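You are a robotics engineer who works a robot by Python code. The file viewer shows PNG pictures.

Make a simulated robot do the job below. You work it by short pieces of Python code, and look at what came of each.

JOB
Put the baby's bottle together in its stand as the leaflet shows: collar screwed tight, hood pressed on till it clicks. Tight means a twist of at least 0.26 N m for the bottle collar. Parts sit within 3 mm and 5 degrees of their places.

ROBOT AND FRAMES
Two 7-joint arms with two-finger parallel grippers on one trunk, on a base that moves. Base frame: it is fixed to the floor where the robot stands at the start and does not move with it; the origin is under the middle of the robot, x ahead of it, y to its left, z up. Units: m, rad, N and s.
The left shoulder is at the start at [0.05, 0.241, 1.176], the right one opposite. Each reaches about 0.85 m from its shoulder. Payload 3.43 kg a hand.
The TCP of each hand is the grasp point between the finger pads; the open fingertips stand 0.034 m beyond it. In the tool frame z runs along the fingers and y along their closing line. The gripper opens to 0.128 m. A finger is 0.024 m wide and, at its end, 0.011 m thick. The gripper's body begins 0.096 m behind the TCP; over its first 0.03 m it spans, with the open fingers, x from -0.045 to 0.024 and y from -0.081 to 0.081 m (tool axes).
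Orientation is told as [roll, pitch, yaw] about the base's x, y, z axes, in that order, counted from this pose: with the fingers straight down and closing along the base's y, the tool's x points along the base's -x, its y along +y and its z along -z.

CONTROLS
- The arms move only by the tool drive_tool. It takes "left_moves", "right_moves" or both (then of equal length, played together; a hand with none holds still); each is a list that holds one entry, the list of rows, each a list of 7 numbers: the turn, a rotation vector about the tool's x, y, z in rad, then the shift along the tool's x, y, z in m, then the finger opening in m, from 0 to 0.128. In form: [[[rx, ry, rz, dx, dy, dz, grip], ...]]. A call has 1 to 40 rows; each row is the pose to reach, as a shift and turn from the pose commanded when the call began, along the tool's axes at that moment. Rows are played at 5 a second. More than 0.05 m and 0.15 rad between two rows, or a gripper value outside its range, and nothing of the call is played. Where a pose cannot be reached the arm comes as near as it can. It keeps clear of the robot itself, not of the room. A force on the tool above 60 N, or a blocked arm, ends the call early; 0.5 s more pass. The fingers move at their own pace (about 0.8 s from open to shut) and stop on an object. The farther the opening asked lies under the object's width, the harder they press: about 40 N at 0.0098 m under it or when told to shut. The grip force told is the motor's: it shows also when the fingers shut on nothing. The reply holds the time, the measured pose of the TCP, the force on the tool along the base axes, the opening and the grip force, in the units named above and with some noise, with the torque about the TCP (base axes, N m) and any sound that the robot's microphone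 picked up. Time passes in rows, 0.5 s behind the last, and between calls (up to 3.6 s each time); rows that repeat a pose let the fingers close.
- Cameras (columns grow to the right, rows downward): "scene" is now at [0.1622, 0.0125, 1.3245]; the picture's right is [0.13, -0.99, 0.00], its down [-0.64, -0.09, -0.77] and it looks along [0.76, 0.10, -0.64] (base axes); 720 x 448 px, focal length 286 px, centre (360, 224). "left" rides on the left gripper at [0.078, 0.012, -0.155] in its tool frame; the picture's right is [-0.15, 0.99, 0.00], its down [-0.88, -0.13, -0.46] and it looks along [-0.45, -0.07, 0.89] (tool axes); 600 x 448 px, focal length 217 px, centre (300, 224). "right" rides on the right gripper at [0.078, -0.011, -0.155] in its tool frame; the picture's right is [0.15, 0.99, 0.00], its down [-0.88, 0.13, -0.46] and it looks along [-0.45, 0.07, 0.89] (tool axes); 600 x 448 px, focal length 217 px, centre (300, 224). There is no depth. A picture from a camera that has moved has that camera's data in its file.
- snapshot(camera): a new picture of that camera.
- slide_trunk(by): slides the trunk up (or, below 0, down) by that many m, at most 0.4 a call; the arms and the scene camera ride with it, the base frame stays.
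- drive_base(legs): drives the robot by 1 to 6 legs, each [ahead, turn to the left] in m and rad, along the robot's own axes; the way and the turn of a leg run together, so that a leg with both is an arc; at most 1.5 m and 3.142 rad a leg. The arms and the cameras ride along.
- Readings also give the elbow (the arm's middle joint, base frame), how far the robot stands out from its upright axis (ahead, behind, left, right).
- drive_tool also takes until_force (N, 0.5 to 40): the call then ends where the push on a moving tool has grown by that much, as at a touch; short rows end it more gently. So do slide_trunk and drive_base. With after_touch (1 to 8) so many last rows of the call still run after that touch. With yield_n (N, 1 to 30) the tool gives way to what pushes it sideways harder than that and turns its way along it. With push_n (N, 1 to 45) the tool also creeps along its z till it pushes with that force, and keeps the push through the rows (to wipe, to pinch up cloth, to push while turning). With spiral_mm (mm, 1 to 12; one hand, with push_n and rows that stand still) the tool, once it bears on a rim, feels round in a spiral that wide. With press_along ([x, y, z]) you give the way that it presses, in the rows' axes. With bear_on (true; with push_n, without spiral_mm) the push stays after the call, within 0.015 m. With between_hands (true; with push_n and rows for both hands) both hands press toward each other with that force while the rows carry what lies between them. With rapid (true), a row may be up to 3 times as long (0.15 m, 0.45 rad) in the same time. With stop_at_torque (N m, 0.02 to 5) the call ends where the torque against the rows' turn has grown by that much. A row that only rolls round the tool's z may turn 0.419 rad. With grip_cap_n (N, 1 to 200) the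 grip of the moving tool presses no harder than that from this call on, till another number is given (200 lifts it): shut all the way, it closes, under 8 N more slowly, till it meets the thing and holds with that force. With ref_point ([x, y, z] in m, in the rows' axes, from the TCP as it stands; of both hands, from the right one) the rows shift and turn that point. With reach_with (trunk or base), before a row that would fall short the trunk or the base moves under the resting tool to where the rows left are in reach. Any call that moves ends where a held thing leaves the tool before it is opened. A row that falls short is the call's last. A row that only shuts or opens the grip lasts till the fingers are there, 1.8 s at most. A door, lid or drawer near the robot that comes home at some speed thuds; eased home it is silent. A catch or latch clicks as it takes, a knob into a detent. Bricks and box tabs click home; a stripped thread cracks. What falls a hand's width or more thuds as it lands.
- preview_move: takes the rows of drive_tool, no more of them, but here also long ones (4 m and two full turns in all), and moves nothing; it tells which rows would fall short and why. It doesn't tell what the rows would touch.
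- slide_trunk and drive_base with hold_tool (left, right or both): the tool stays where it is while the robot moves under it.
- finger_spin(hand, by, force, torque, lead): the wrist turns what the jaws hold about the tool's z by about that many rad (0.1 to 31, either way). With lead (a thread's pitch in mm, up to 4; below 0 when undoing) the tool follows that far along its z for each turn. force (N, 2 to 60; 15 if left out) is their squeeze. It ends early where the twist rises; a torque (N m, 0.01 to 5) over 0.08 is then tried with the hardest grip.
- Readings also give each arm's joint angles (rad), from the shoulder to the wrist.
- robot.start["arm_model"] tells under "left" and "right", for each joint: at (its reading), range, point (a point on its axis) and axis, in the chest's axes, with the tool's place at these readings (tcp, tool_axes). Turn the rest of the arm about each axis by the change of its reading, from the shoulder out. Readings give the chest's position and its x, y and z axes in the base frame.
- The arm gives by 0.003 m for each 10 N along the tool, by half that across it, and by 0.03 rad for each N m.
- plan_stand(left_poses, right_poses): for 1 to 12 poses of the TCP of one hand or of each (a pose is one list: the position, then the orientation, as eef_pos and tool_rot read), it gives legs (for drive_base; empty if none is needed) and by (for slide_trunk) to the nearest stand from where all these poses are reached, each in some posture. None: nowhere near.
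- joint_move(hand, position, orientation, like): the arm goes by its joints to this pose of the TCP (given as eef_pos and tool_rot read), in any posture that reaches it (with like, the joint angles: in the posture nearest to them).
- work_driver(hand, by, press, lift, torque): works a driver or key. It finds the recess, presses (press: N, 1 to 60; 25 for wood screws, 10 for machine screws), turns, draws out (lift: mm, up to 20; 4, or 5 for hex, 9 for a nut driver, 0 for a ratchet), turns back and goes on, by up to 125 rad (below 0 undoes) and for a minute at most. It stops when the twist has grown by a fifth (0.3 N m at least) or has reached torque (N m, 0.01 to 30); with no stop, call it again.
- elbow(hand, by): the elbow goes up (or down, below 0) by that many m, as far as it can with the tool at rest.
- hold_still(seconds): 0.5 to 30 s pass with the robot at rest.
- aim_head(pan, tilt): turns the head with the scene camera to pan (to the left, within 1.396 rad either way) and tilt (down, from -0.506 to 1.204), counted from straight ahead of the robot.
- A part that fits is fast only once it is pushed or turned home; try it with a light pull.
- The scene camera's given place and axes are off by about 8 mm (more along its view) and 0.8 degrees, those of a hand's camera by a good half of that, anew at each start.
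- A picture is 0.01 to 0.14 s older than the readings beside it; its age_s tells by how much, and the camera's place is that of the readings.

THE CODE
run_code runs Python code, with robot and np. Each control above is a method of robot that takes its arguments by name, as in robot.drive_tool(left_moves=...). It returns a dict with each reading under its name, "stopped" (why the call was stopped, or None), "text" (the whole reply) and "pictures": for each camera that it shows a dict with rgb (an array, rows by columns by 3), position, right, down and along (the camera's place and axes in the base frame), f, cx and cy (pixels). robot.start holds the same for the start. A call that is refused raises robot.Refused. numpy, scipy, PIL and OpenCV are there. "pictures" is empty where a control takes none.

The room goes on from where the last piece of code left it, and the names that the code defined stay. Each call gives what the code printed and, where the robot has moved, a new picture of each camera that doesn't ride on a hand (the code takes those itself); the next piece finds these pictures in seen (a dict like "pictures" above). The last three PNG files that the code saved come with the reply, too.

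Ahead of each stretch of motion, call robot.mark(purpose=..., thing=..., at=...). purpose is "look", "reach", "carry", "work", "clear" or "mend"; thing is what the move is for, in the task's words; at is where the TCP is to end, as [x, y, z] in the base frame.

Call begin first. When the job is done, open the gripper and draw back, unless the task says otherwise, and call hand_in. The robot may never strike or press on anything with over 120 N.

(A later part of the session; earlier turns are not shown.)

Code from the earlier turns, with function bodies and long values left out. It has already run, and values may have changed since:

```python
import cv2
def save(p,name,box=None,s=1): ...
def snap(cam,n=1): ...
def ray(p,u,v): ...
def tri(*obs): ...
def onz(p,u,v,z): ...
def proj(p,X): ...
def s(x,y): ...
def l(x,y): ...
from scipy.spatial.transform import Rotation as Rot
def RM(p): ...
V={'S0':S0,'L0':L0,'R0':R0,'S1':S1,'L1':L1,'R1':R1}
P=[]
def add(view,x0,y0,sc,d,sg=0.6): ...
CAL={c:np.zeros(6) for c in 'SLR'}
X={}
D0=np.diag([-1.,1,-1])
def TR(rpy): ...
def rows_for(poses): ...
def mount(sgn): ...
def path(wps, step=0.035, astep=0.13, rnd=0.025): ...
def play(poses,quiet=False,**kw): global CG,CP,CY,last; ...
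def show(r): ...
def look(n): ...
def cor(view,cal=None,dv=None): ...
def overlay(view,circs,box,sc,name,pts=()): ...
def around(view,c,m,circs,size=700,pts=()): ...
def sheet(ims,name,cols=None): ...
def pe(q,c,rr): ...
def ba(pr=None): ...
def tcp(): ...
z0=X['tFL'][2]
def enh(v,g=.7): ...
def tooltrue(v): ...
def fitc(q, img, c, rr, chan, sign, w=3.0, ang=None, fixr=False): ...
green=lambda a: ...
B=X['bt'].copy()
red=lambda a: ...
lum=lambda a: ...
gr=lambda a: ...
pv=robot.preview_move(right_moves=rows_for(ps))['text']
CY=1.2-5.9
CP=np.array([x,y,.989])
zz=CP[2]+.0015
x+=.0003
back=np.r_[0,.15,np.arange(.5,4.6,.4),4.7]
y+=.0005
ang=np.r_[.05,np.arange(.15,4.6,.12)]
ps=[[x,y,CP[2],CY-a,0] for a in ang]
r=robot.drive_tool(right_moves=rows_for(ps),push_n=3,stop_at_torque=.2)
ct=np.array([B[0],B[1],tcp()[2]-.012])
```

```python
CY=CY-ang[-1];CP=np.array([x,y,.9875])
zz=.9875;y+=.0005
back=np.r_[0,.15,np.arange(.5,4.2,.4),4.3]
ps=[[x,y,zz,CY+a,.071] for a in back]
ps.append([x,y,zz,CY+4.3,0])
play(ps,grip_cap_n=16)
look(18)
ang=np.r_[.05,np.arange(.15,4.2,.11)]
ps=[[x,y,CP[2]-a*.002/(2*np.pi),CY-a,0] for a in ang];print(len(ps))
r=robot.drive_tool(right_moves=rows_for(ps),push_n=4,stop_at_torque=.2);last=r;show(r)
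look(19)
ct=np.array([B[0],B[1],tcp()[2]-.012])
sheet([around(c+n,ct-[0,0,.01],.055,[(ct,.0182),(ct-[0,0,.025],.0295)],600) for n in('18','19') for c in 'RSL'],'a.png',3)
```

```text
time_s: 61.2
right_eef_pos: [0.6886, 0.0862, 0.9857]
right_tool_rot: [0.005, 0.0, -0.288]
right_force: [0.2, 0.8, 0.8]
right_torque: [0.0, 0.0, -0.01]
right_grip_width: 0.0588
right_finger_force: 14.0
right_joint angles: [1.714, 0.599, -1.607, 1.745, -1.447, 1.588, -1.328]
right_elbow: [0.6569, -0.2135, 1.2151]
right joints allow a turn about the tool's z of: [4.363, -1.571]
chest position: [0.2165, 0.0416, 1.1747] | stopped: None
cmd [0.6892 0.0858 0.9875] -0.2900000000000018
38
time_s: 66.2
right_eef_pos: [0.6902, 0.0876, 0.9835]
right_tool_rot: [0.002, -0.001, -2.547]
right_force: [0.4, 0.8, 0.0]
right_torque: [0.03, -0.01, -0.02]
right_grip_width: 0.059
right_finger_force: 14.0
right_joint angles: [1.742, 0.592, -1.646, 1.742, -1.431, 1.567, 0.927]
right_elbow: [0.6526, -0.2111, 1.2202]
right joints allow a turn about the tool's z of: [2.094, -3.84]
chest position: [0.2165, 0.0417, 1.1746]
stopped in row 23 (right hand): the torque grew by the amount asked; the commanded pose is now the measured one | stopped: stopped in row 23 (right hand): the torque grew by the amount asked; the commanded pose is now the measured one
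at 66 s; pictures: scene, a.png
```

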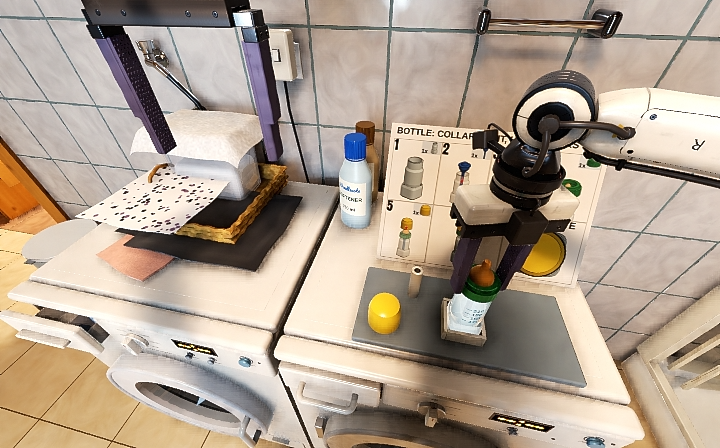

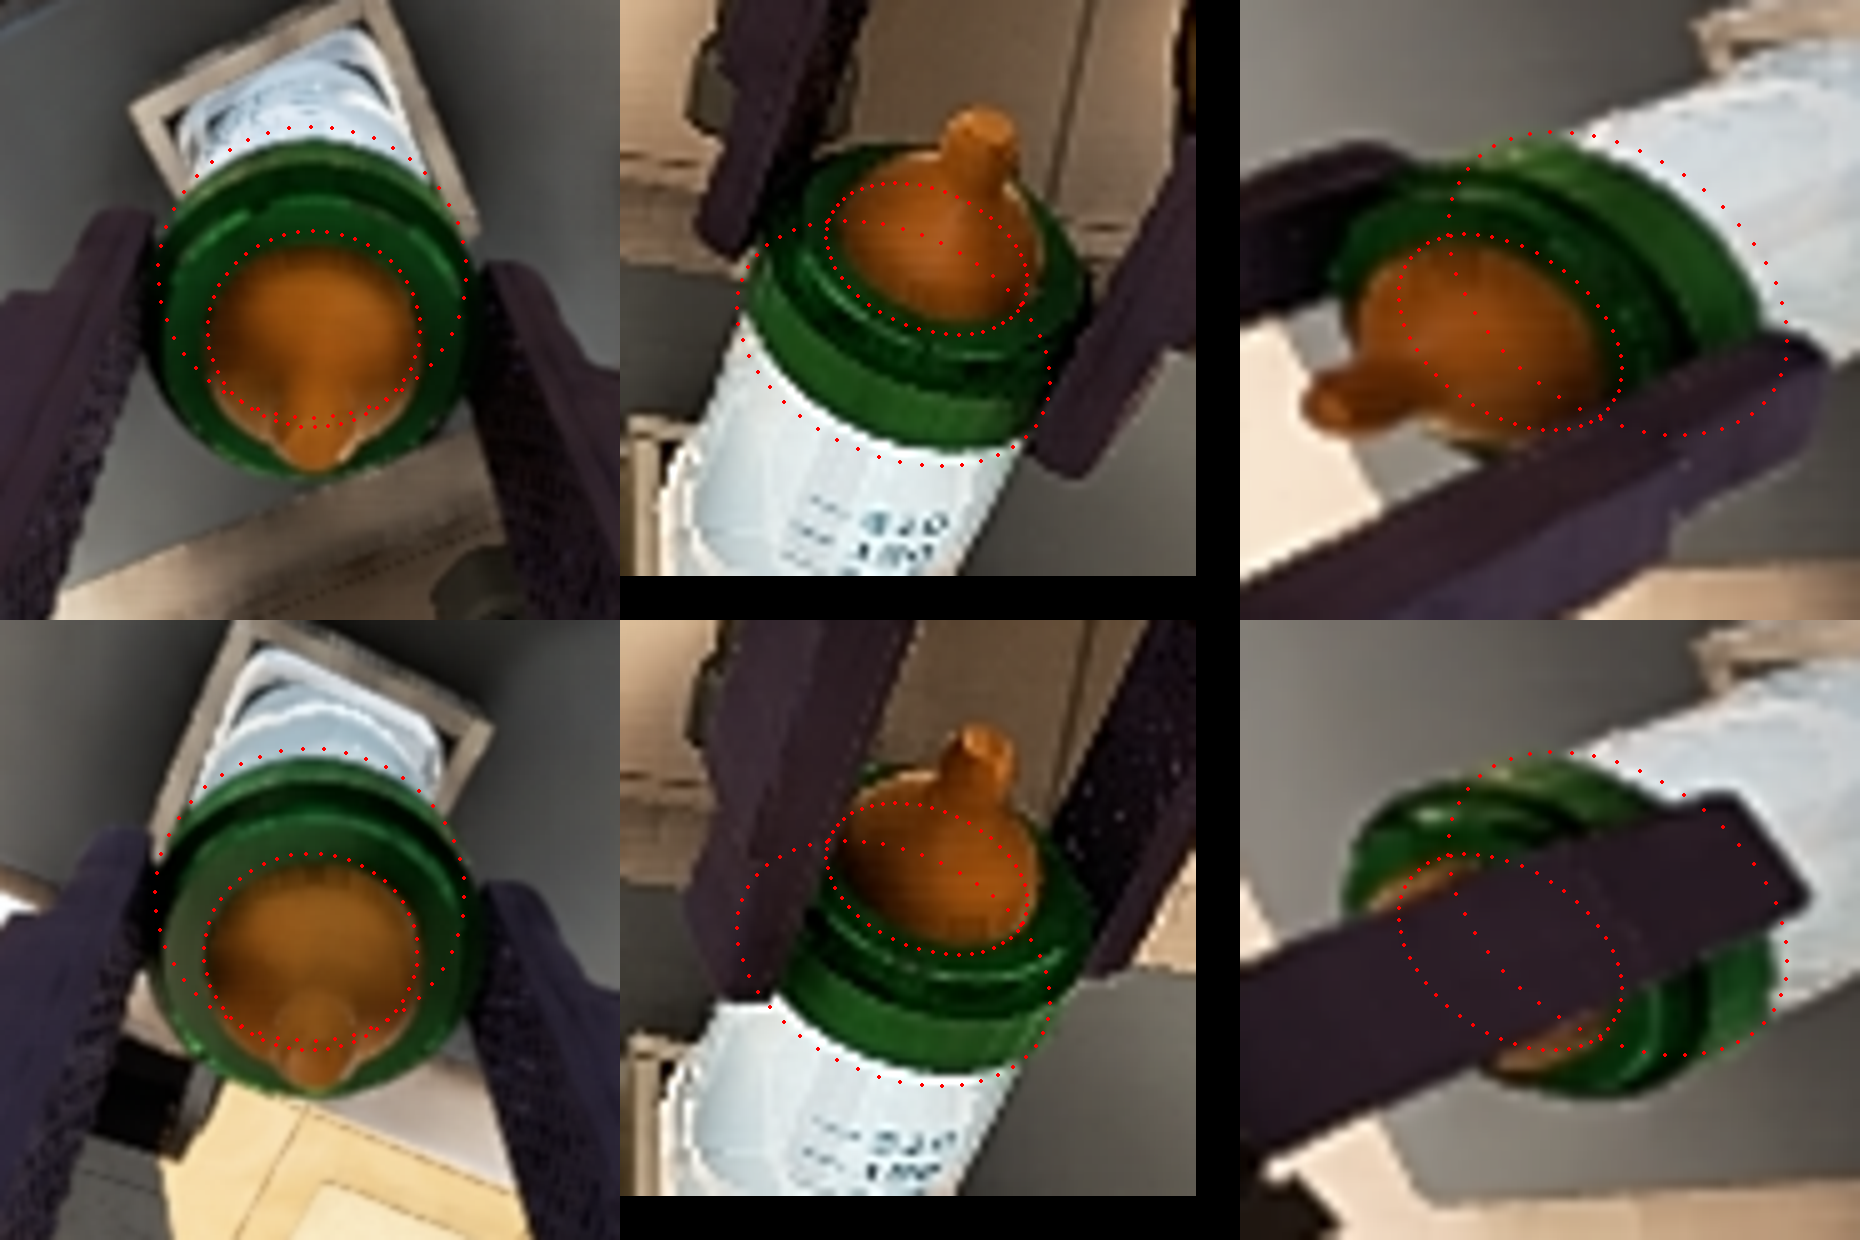

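```python
CP=tcp();CY=last['right_tool_rot'][2]
robot.mark(purpose='work',thing='bottle collar',at=list(map(float,CP)))
rows=[[0,0,float(a),0,0,float(.0004+a*.0005),0] for a in np.arange(1,41)*.01]
r=robot.drive_tool(right_moves=[rows],stop_at_torque=.37,grip_cap_n=20);last=r;show(r)
look(20)
ct=np.array([B[0],B[1],.9745])
sheet([around(c+n,ct-[0,0,.01],.055,[(ct,.0182),(ct-[0,0,.025],.0295)],600) for n in('19','20') for c in 'RSL'],'a.png',3)
```

```text
time_s: 68.8
right_eef_pos: [0.6905, 0.0876, 0.9835]
right_tool_rot: [0.0, 0.001, -2.624]
right_force: [0.1, -0.1, -0.8]
right_torque: [0.01, 0.02, 0.04]
right_grip_width: 0.0586
right_finger_force: 18.6
right_joint angles: [1.74, 0.592, -1.646, 1.74, -1.431, 1.566, 1.002]
right_elbow: [0.6566, -0.2126, 1.2191]
right joints allow a turn about the tool's z of: [1.92, -4.014]
chest position: [0.2165, 0.0416, 1.1747]
stopped in row 11 (right hand): the torque grew by the amount asked; the commanded pose is now the measured one | stopped: stopped in row 11 (right hand): the torque grew by the amount asked; the commanded pose is now the measured one
at 69 s; pictures: scene, a.png
```

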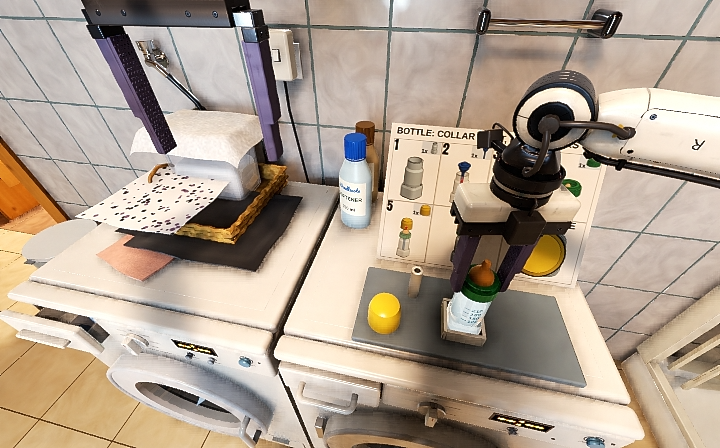

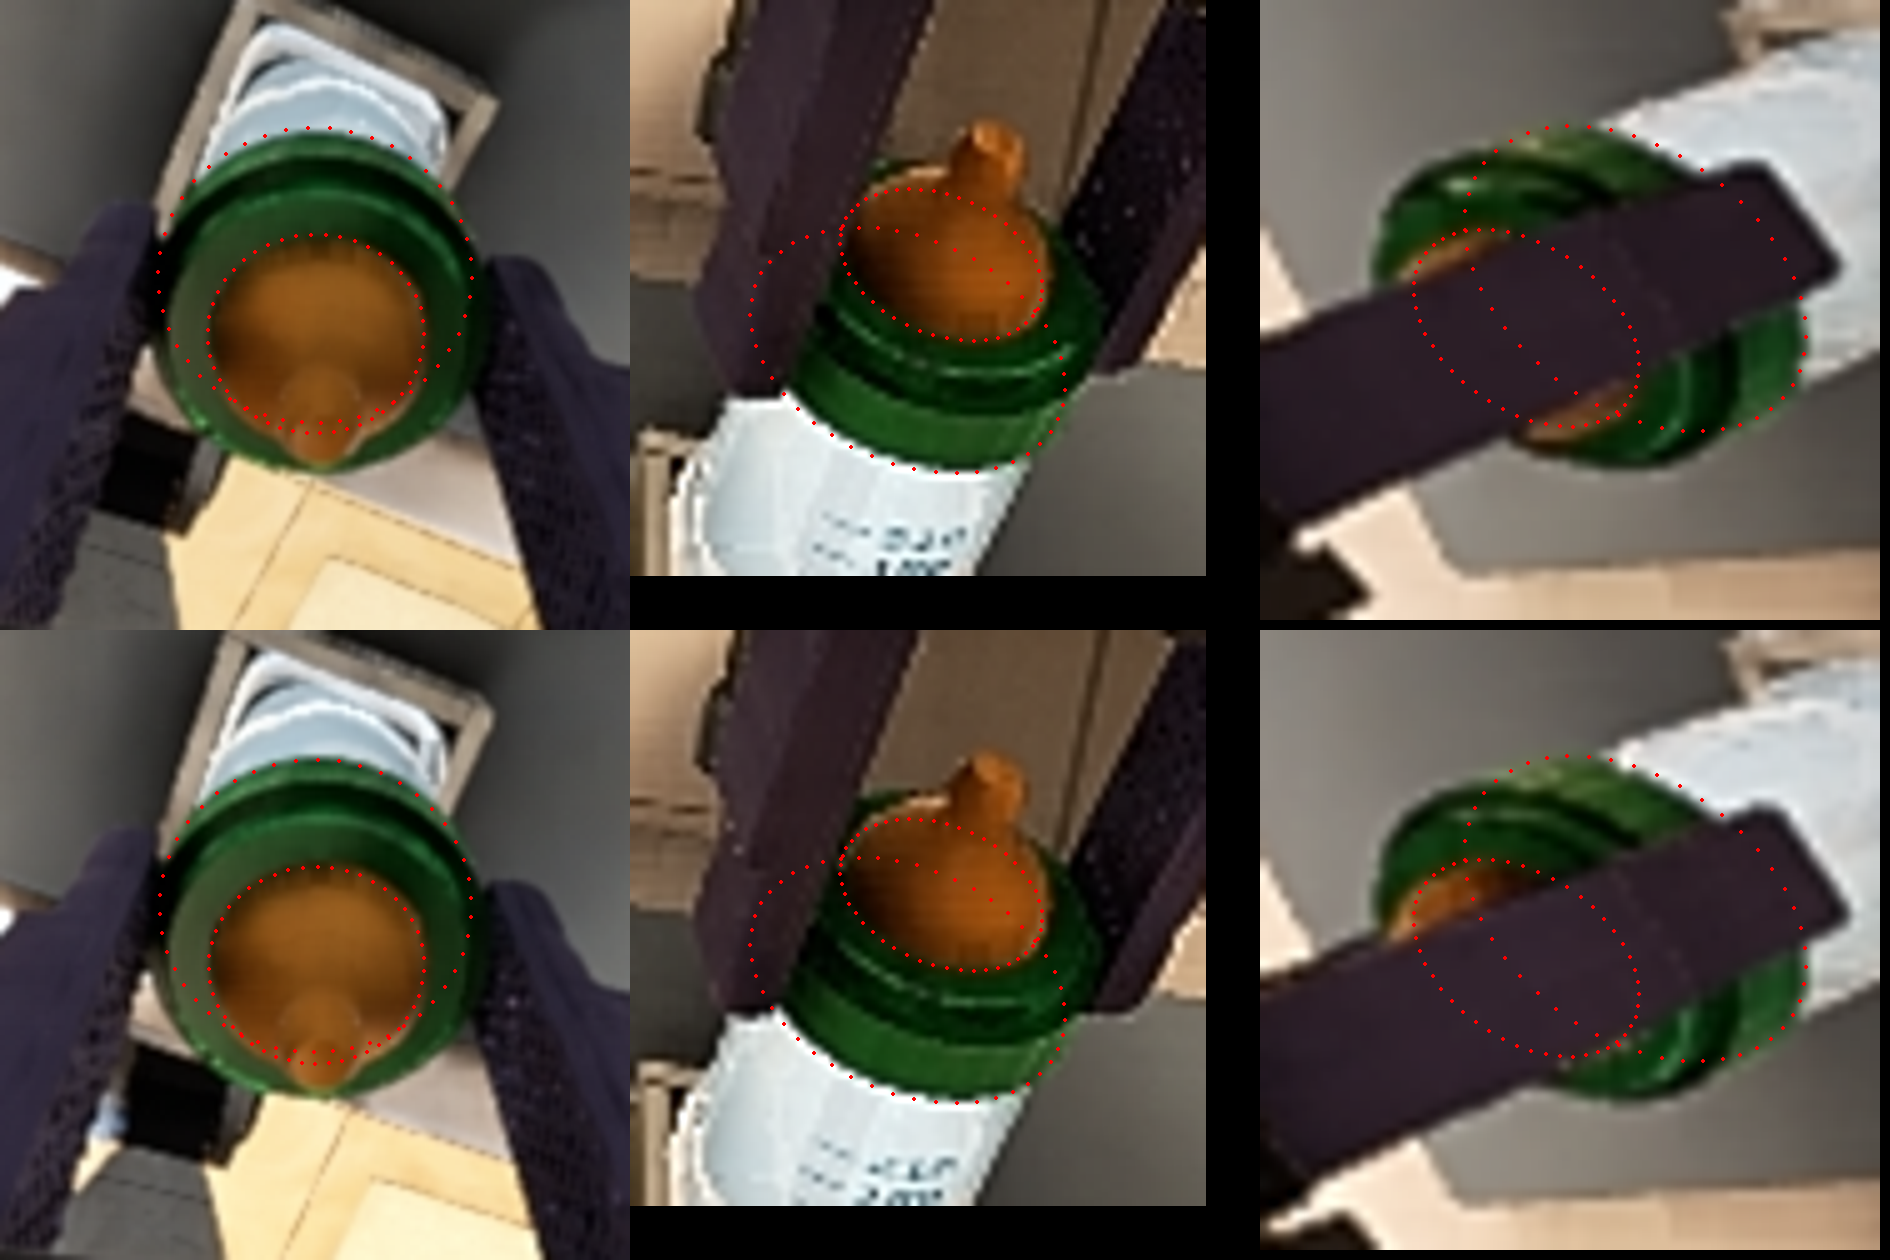

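```python
CP=tcp();CY=last['right_tool_rot'][2];CG=0
BC=CP[:2].copy();x,y=BC
H=X['hood'].copy();h0=np.array([*H[:2],z0])
robot.mark(purpose='clear',thing='bottle collar',at=[x,y,1.06])
play([[x,y,CP[2],CY,.078]])
ps=path([[x,y,1.066,CY,.08],[x+.55*(H[0]-x),y+.55*(H[1]-y),1.066,CY,.08],[H[0],H[1],1.0,CY,.08],[H[0],H[1],.932,CY,.08]],step=.03,rnd=.025)
pv=robot.preview_move(right_moves=rows_for(ps))['text'];print(pv)
ty=TR([0,0,CY])[:,1]
print([(round(float(min(np.linalg.norm((p[:3]+s_*.046*ty)[:2]-BC) for s_ in(1,-1))),3),round(float(p[2]-.034),3)) for p in ps])
assert pv.startswith('every')
robot.mark(purpose='reach',thing='hood',at=[H[0],H[1],.878])
play(ps)
look(21)
cs=[(h0,.030),(h0+[0,0,.03],.030),(H,.026)]
sheet([around(v,h0+[0,0,.025],.055,k,600) for k in([],cs) for v in('R21','S2','L1')],'a.png',3)
sheet([around(v,ct,.06,k,700) for k in([],) for v in('S21','L21')],'b.png')
save(enh('R21'),'c.png',(0,0,600,300),3)
```

```text
time_s: 69.6
right_eef_pos: [0.6905, 0.0875, 0.9835]
right_tool_rot: [0.0, 0.001, -2.624]
right_force: [0.6, -0.5, 0.3]
right_mean force: [-0.06, 0.12, -0.06]
right_torque: [0.0, 0.0, 0.0]
right_grip_width: 0.0776
right_finger_force: 0.0
right_joint angles: [1.74, 0.592, -1.646, 1.74, -1.431, 1.566, 1.002]
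right_elbow: [0.6566, -0.2126, 1.2191]
right joints allow a turn about the tool's z of: [1.92, -4.014]
chest position: [0.2165, 0.0416, 1.1747] | stopped: None
cmd [0.6905 0.0876 0.9835] -2.624
every row is in reach
[(0.046, 0.96), (0.046, 0.98), (0.046, 1.007), (0.034, 1.03), (0.008, 1.032), (0.02, 1.031), (0.043, 1.018), (0.062, 0.999), (0.08, 0.98), (0.092, 0.956), (0.094, 0.929), (0.094, 0.908), (0.094, 0.898)]
time_s: 72.6
right_eef_pos: [0.6331, 0.213, 0.9321]
right_tool_rot: [0.001, 0.003, -2.624]
right_force: [0.1, 0.0, 1.0]
right_torque: [0.01, 0.01, -0.03]
right_grip_width: 0.0808
right_finger_force: 0.0
right_joint angles: [1.669, 0.182, -1.71, 1.511, -1.471, 1.456, 1.178]
right_elbow: [0.6534, -0.0854, 1.2024]
right joints allow a turn about the tool's z of: [1.745, -4.189]
chest position: [0.2155, 0.0415, 1.1738] | stopped: None
cmd [0.6331 0.2145 0.932 ] -2.624
at 73 s; pictures: scene, a.png, b.png, c.png
```

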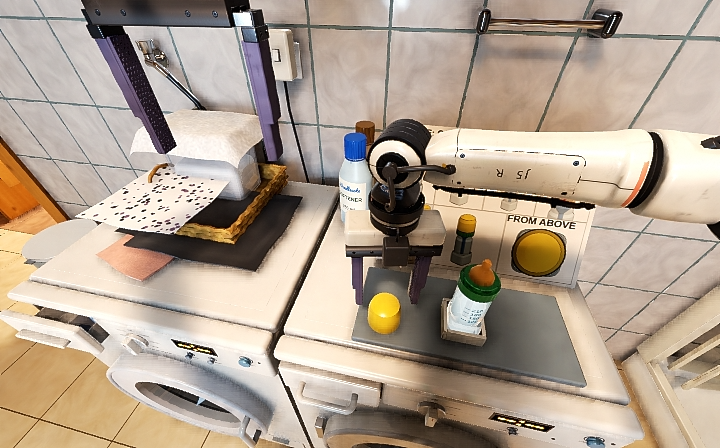

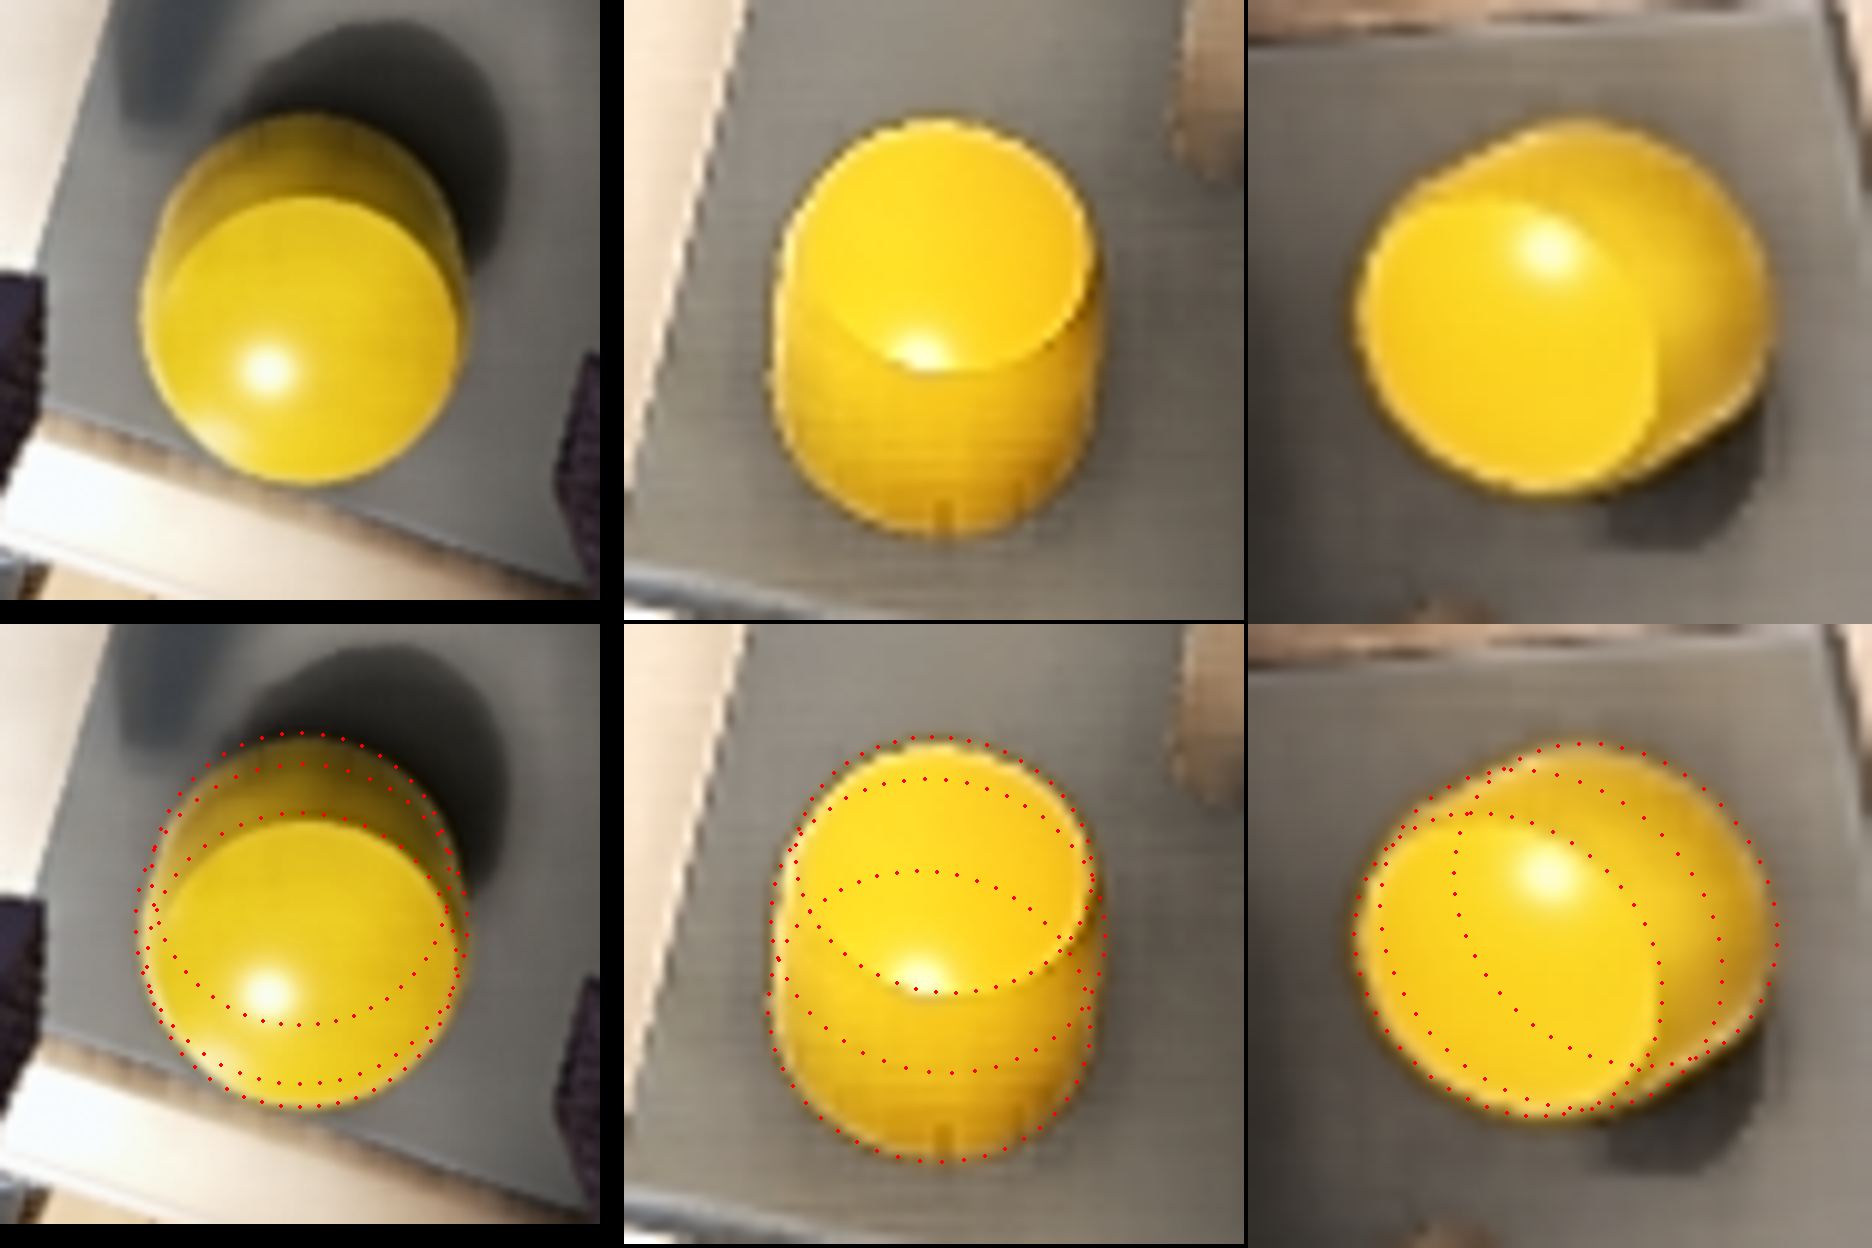

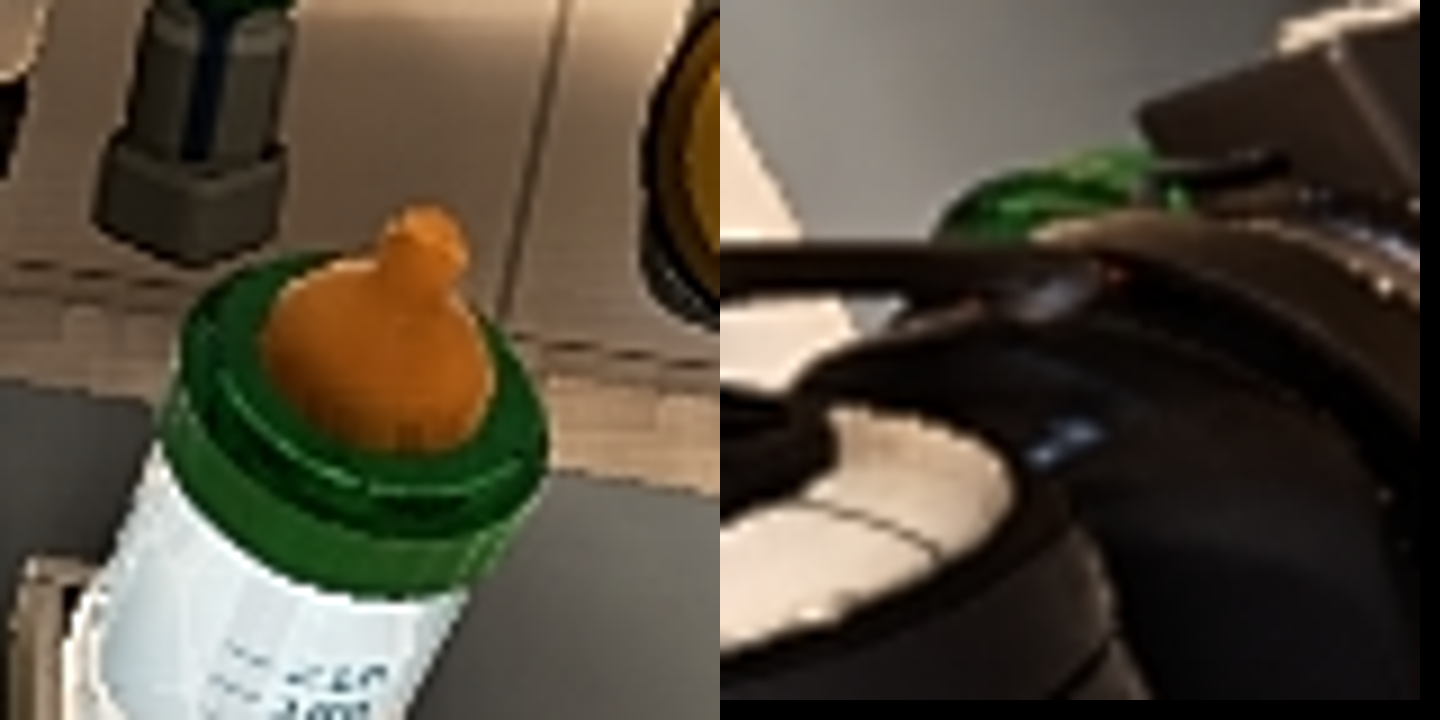

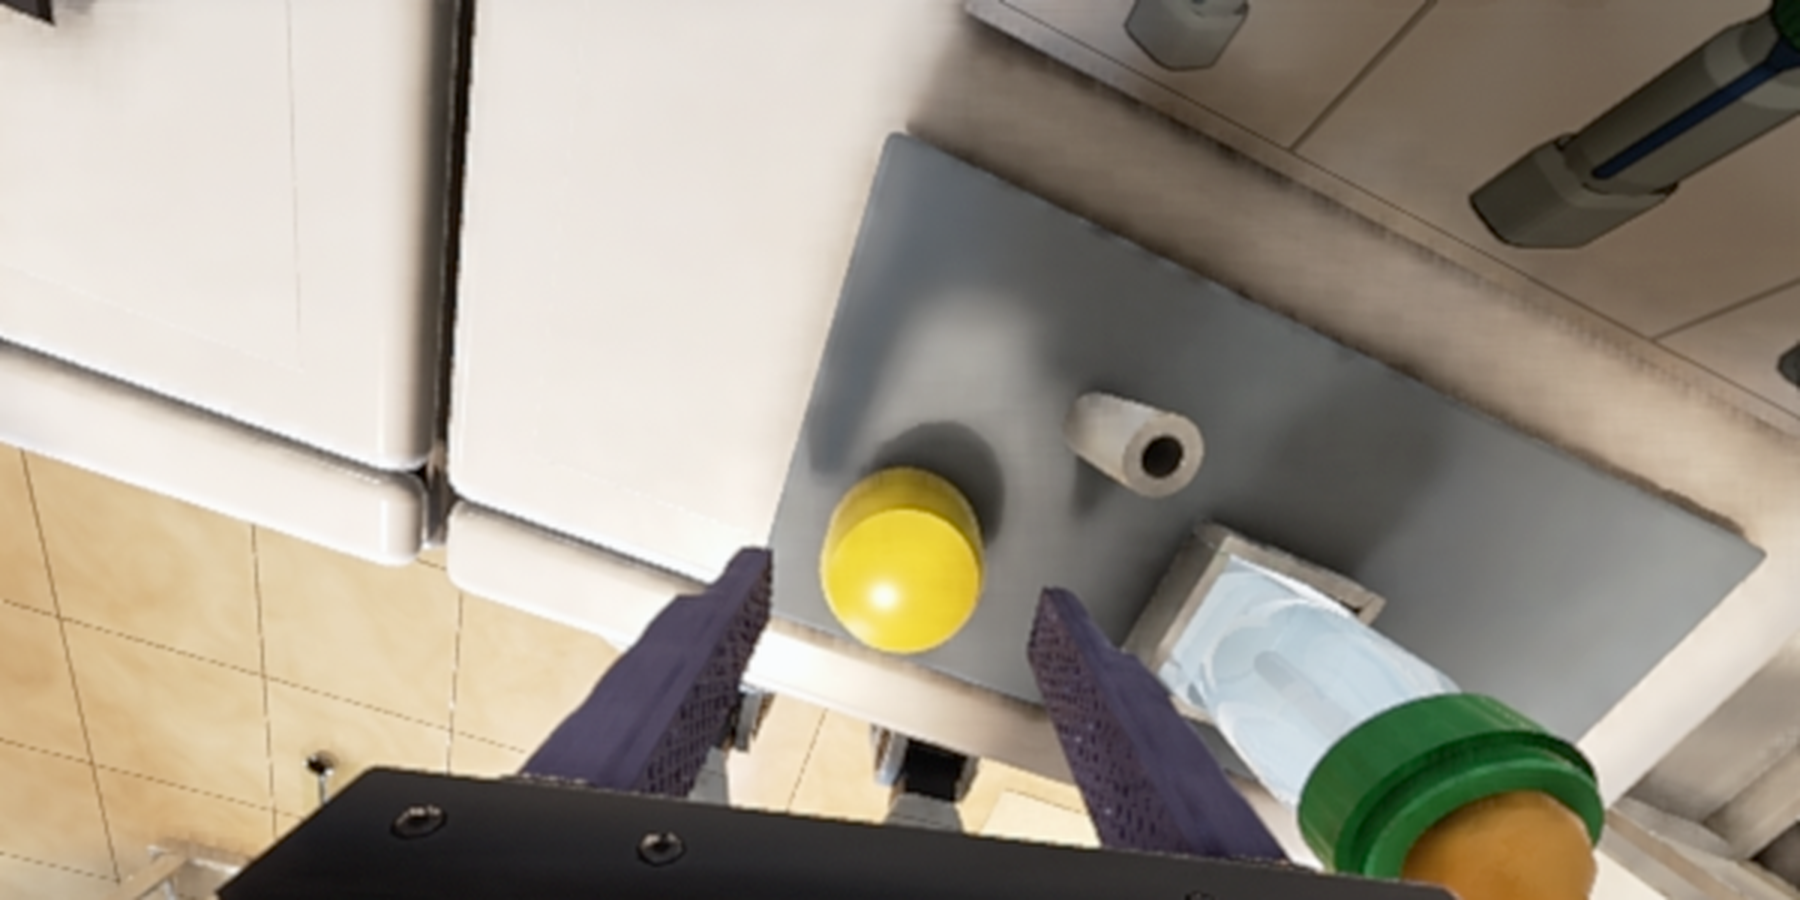

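```python
cq,rq,e=fitc(cor('R21'),V['R21']['rgb'],H,.0255,lambda a:a[...,1]-a[...,2],-1,2.5);print(cq,rq,e)
P.append(('hood','R21',*pe(cor('R21'),cq,rq),.3))
add('R21',0,0,3,dict(tBL=(888,134),tBR=(1766,553),lfM=(1652,341),sBR=(1387,601)),.6)
ba(['bt','hood','tFL','sFR','sFL','sBR','sBL']);print(CAL['R'])
p,T=tooltrue('R21');print(p,Rot.from_matrix(T@D0).as_euler('xyz'))
d=(X['hood']-(p+T@[0,0,.02]))[:2];print(d);assert np.linalg.norm(d)<.003
x,y=CP[:2]+d;zg=CP[2]+(z0+.008+.034-p[2]);print(zg);assert .873<zg<.88
robot.mark(purpose='reach',thing='hood',at=[x,y,zg])
play(np.vstack([path([[x,y,zg,CY,.074]],step=.02),[[x,y,zg,CY,0]]]),grip_cap_n=38)
look(22)
H=X['hood'].copy();h0=np.array([*H[:2],z0]);cs=[(h0,.0297),(H,.0255)]
sheet([around(v,h0+[0,0,.025],.055,cs,700) for v in('R22','S22')],'a.png')
for zt in(-.008,-.006,-.004): print(fitc(cor('Rt'),V['R22']['rgb'],[0,0,zt],.0255,lambda a:a[...,1]-a[...,2],-1,3))
```

```text
[0.6332 0.2135 0.8828] 0.025368270538166097 0.14878423916145184
rms 0.6102057206889671 2.1462658488113107
bt [0.6896 0.0866 0.9614] [0.0004 0.0004 0.0009]
hood [0.6333 0.214  0.8832] [0.0004 0.0004 0.0009]
sBL [0.7135 0.1307 0.8621] [0.0007 0.0005 0.0016]
sBR [0.7341 0.0633 0.8634] [0.0005 0.0005 0.0011]
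sFL [0.6462 0.1096 0.8625] [0.0004 0.0004 0.001 ]
sFR [0.6668 0.0428 0.8625] [0.0004 0.0004 0.0009]
tFL [0.5747 0.2486 0.8351] [0.0006 0.0006 0.0009]
[-0.0062 -0.0042  0.0011 -0.0007  0.0043 -0.0005]
[0.633  0.2133 0.934 ] [ 0.0013  0.0019 -2.6228]
[0.0002 0.0008]
0.8743672907383948
time_s: 74.8
right_eef_pos: [0.6328, 0.2149, 0.8733]
right_tool_rot: [0.001, 0.0, -2.624]
right_force: [-0.6, -0.1, 0.3]
right_torque: [0.01, -0.04, 0.0]
right_grip_width: 0.058
right_finger_force: 40.5
right_joint angles: [1.573, 0.164, -1.775, 1.484, -1.552, 1.37, 1.178]
right_elbow: [0.65, -0.0765, 1.1708]
right joints allow a turn about the tool's z of: [1.745, -4.189]
chest position: [0.2154, 0.0416, 1.1739] | stopped: None
cmd [0.6333 0.2152 0.8744] -2.624
(array([ 0.0007, -0.0002, -0.008 ]), np.float64(0.025136375210435533), np.float64(0.11411565439089187))
(array([-0.0003, -0.0001, -0.006 ]), np.float64(0.02547150071530444), np.float64(0.11766132169776372))
(array([-0.0013,  0.0001, -0.004 ]), np.float64(0.025807005309641844), np.float64(0.11157870585257364))
at 75 s; pictures: scene, a.png
```

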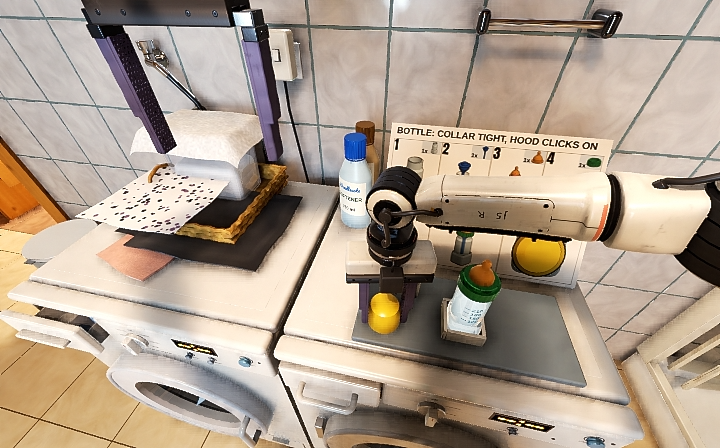

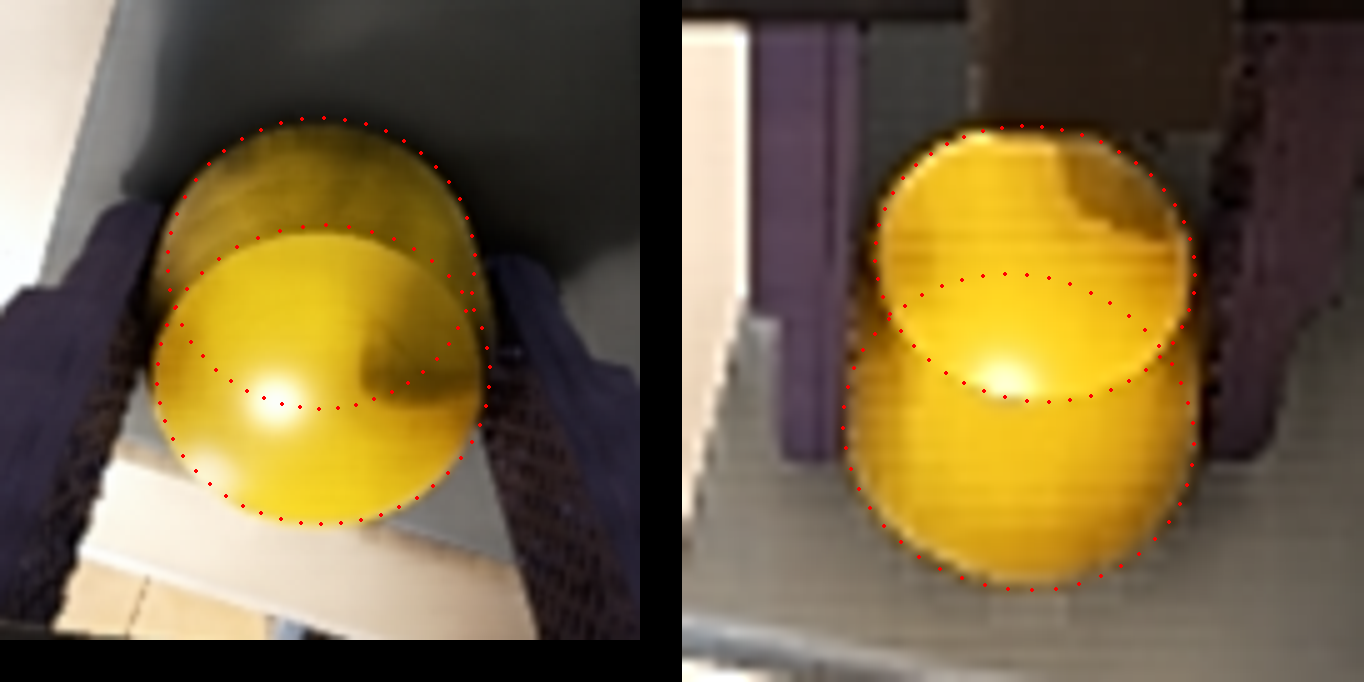

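```python
og=lambda a:a[...,1]-a[...,0]
B=X['bt'].copy()
for zc in(.9735,.9745,.9755):
    print(zc,'R21 base',fitc(cor('R21'),V['R21']['rgb'],[*B[:2],zc-.025],.0297,gr,-1,4,ang=np.arange(20,170,3)),'\n  hole',fitc(cor('R21'),V['R21']['rgb'],[*B[:2],zc],.0182,og,1,4,ang=np.arange(30,160,3),fixr=True))
print('R20 tool',[fitc(cor('Rt'),V['R20']['rgb'],[0,0,zt],.0182,og,1,3,ang=np.arange(-80,70,3),fixr=True) for zt in(.009,.011)])
ct=np.array([*B[:2],.9745])
sheet([around(v,ct-[0,0,.01],.05,[(ct,.0182),(ct-[0,0,.025],.0297),(ct-[0,0,.008],.0297),(ct-[0,0,.001],.0265)],800) for v in('R21','S21')],'a.png')
```

```text
0.9735 R21 base (array([0.6909, 0.0813, 0.9485]), np.float64(0.030771748552350306), np.float64(0.12194903616297506)) 
  hole (array([0.6906, 0.0838, 0.9735]), np.float64(0.0182), np.float64(0.19385649705533706))
0.9745 R21 base (array([0.6909, 0.0826, 0.9495]), np.float64(0.030540361485868275), np.float64(0.12160523409738937)) 
  hole (array([0.6907, 0.0851, 0.9745]), np.float64(0.0182), np.float64(0.1706662884347881))
0.9755 R21 base (array([0.6909, 0.0838, 0.9505]), np.float64(0.030347044033814757), np.float64(0.1262915222453309)) 
  hole (array([0.6907, 0.0865, 0.9755]), np.float64(0.0182), np.float64(0.14670818906303493))
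R20 tool [(array([0.0013, 0.0002, 0.009 ]), np.float64(0.0182), np.float64(0.12146336651872383)), (array([0.0007, 0.0004, 0.011 ]), np.float64(0.0182), np.float64(0.17661245149247667))]
at 75 s; pictures: a.png
```

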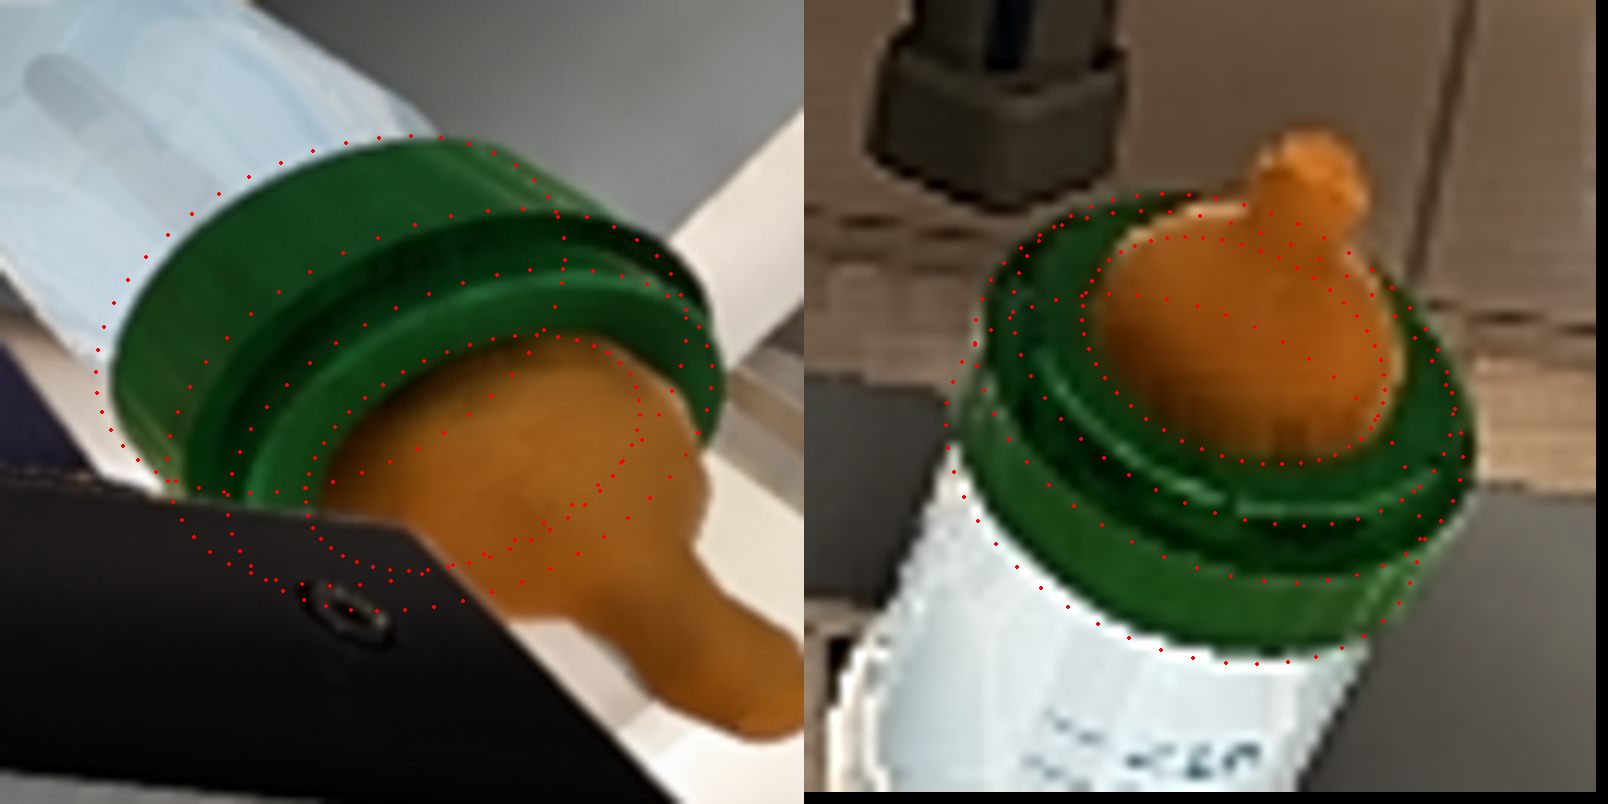

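```python
def shift(a,b,boxes):
    o=[]
    for bx in boxes:
        A,Bq=[(lambda g:g-cv2.GaussianBlur(g,(0,0),3))(np.log(V[k]['rgb'].mean(2).astype(np.float32)+20))[bx[1]:bx[3],bx[0]:bx[2]] for k in(a,b)]
        try: cc_,w=cv2.findTransformECC(A,Bq,np.eye(2,3,dtype=np.float32),cv2.MOTION_TRANSLATION,(3,100,1e-5),None,3);o.append(w[:,2]) if cc_>.7 else None
        except cv2.error: pass
    print(b,np.array(o).round(2).tolist());return np.median(o,0)
SB=[(505,232,570,280),(555,360,600,395),(535,285,570,310),(440,330,490,352)]
def reg(v):
    q=cor(v);s_=shift('S2',v,SB) if v[0]=='S' else shift('L1',v,[(45,140,85,170),(15,120,50,155),(150,150,180,200)])
    q['cx']+=s_[0];q['cy']+=s_[1];return q
qs=reg('S21');qr=cor('R21')
for nm,zc,rr,ch,sg,a1,a2 in(('hole',.9755,.0182,og,1,(100,250),(30,160)),('base',.9515,.0297,gr,-1,(115,250),(20,170))):
    c1=fitc(qs,qs['rgb'],[.6907,.0865,zc],rr,ch,sg,2.5,ang=np.arange(*a1,3),fixr=True)[0]
    c2=fitc(qr,qr['rgb'],[.6907,.0865,zc],rr,ch,sg,3,ang=np.arange(*a2,3),fixr=True)[0]
    print(nm,c1,c2,tri((qs,*proj(qs,c1)),(qr,*proj(qr,c2))))
x,y=.6906,.0868
robot.mark(purpose='carry',thing='hood',at=[x,y,1.01])
ps=path([[CP[0],CP[1],.93,CY,0],[CP[0]+.013,CP[1]-.03,1.075,CY,0],[x,y,1.075,CY,0],[x,y,1.022,CY,0]],step=.032,rnd=.035)
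pv=robot.preview_move(right_moves=rows_for(ps))['text'];print(pv)
cl=[(round(float(np.hypot(p[0]-x,p[1]-y)),3),round(float(p[2]-.041),3)) for p in ps];print(cl)
assert all(zb>1.018 or d>.075 or d<.006 for d,zb in cl) and pv.startswith('every')
play(ps)
look(23)
ct=np.array([.6907,.0865,.9755]);hb=np.array([.6907,.0865,.9825])
sheet([around(v,hb+[0,0,.005],.06,k,600) for k in([],[(hb,.0293),(hb+[0,0,.048],.0254),(ct-[0,0,.024],.0297)]) for v in('R23','S23','L23')],'a.png',3)
save(enh('R23'),'c.png',(0,0,600,300),3)
```

```text
S21 [[0.3799999952316284, -0.6299999952316284], [0.6200000047683716, -0.5600000023841858], [0.25, -0.5]]
hole [0.6881 0.086  0.9755] [0.6908 0.0865 0.9755] (array([0.6903, 0.0856, 0.9742]), [0.0008, 0.0008])
base [0.689  0.0856 0.9515] [0.6908 0.0856 0.9515] (array([0.6904, 0.0853, 0.9506]), [0.0006, 0.0006])
every row is in reach
[(0.141, 0.845), (0.14, 0.868), (0.138, 0.899), (0.132, 0.928), (0.125, 0.958), (0.118, 0.988), (0.109, 1.016), (0.085, 1.033), (0.054, 1.034), (0.024, 1.033), (0.001, 1.016), (0.0, 0.993), (0.0, 0.981)]
time_s: 77.9
right_eef_pos: [0.6907, 0.0853, 1.0231]
right_tool_rot: [0.002, 0.0, -2.622]
right_force: [0.2, -1.2, 0.3]
right_torque: [0.04, 0.0, 0.03]
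right_grip_width: 0.058
right_finger_force: 40.2
right_joint angles: [1.801, 0.585, -1.606, 1.714, -1.368, 1.637, 0.99]
right_elbow: [0.651, -0.2114, 1.2361]
right joints allow a turn about the tool's z of: [2.094, -4.014]
chest position: [0.2154, 0.0416, 1.174] | stopped: None
cmd [0.6906 0.0868 1.022 ] -2.624
at 78 s; pictures: scene, a.png, c.png
```

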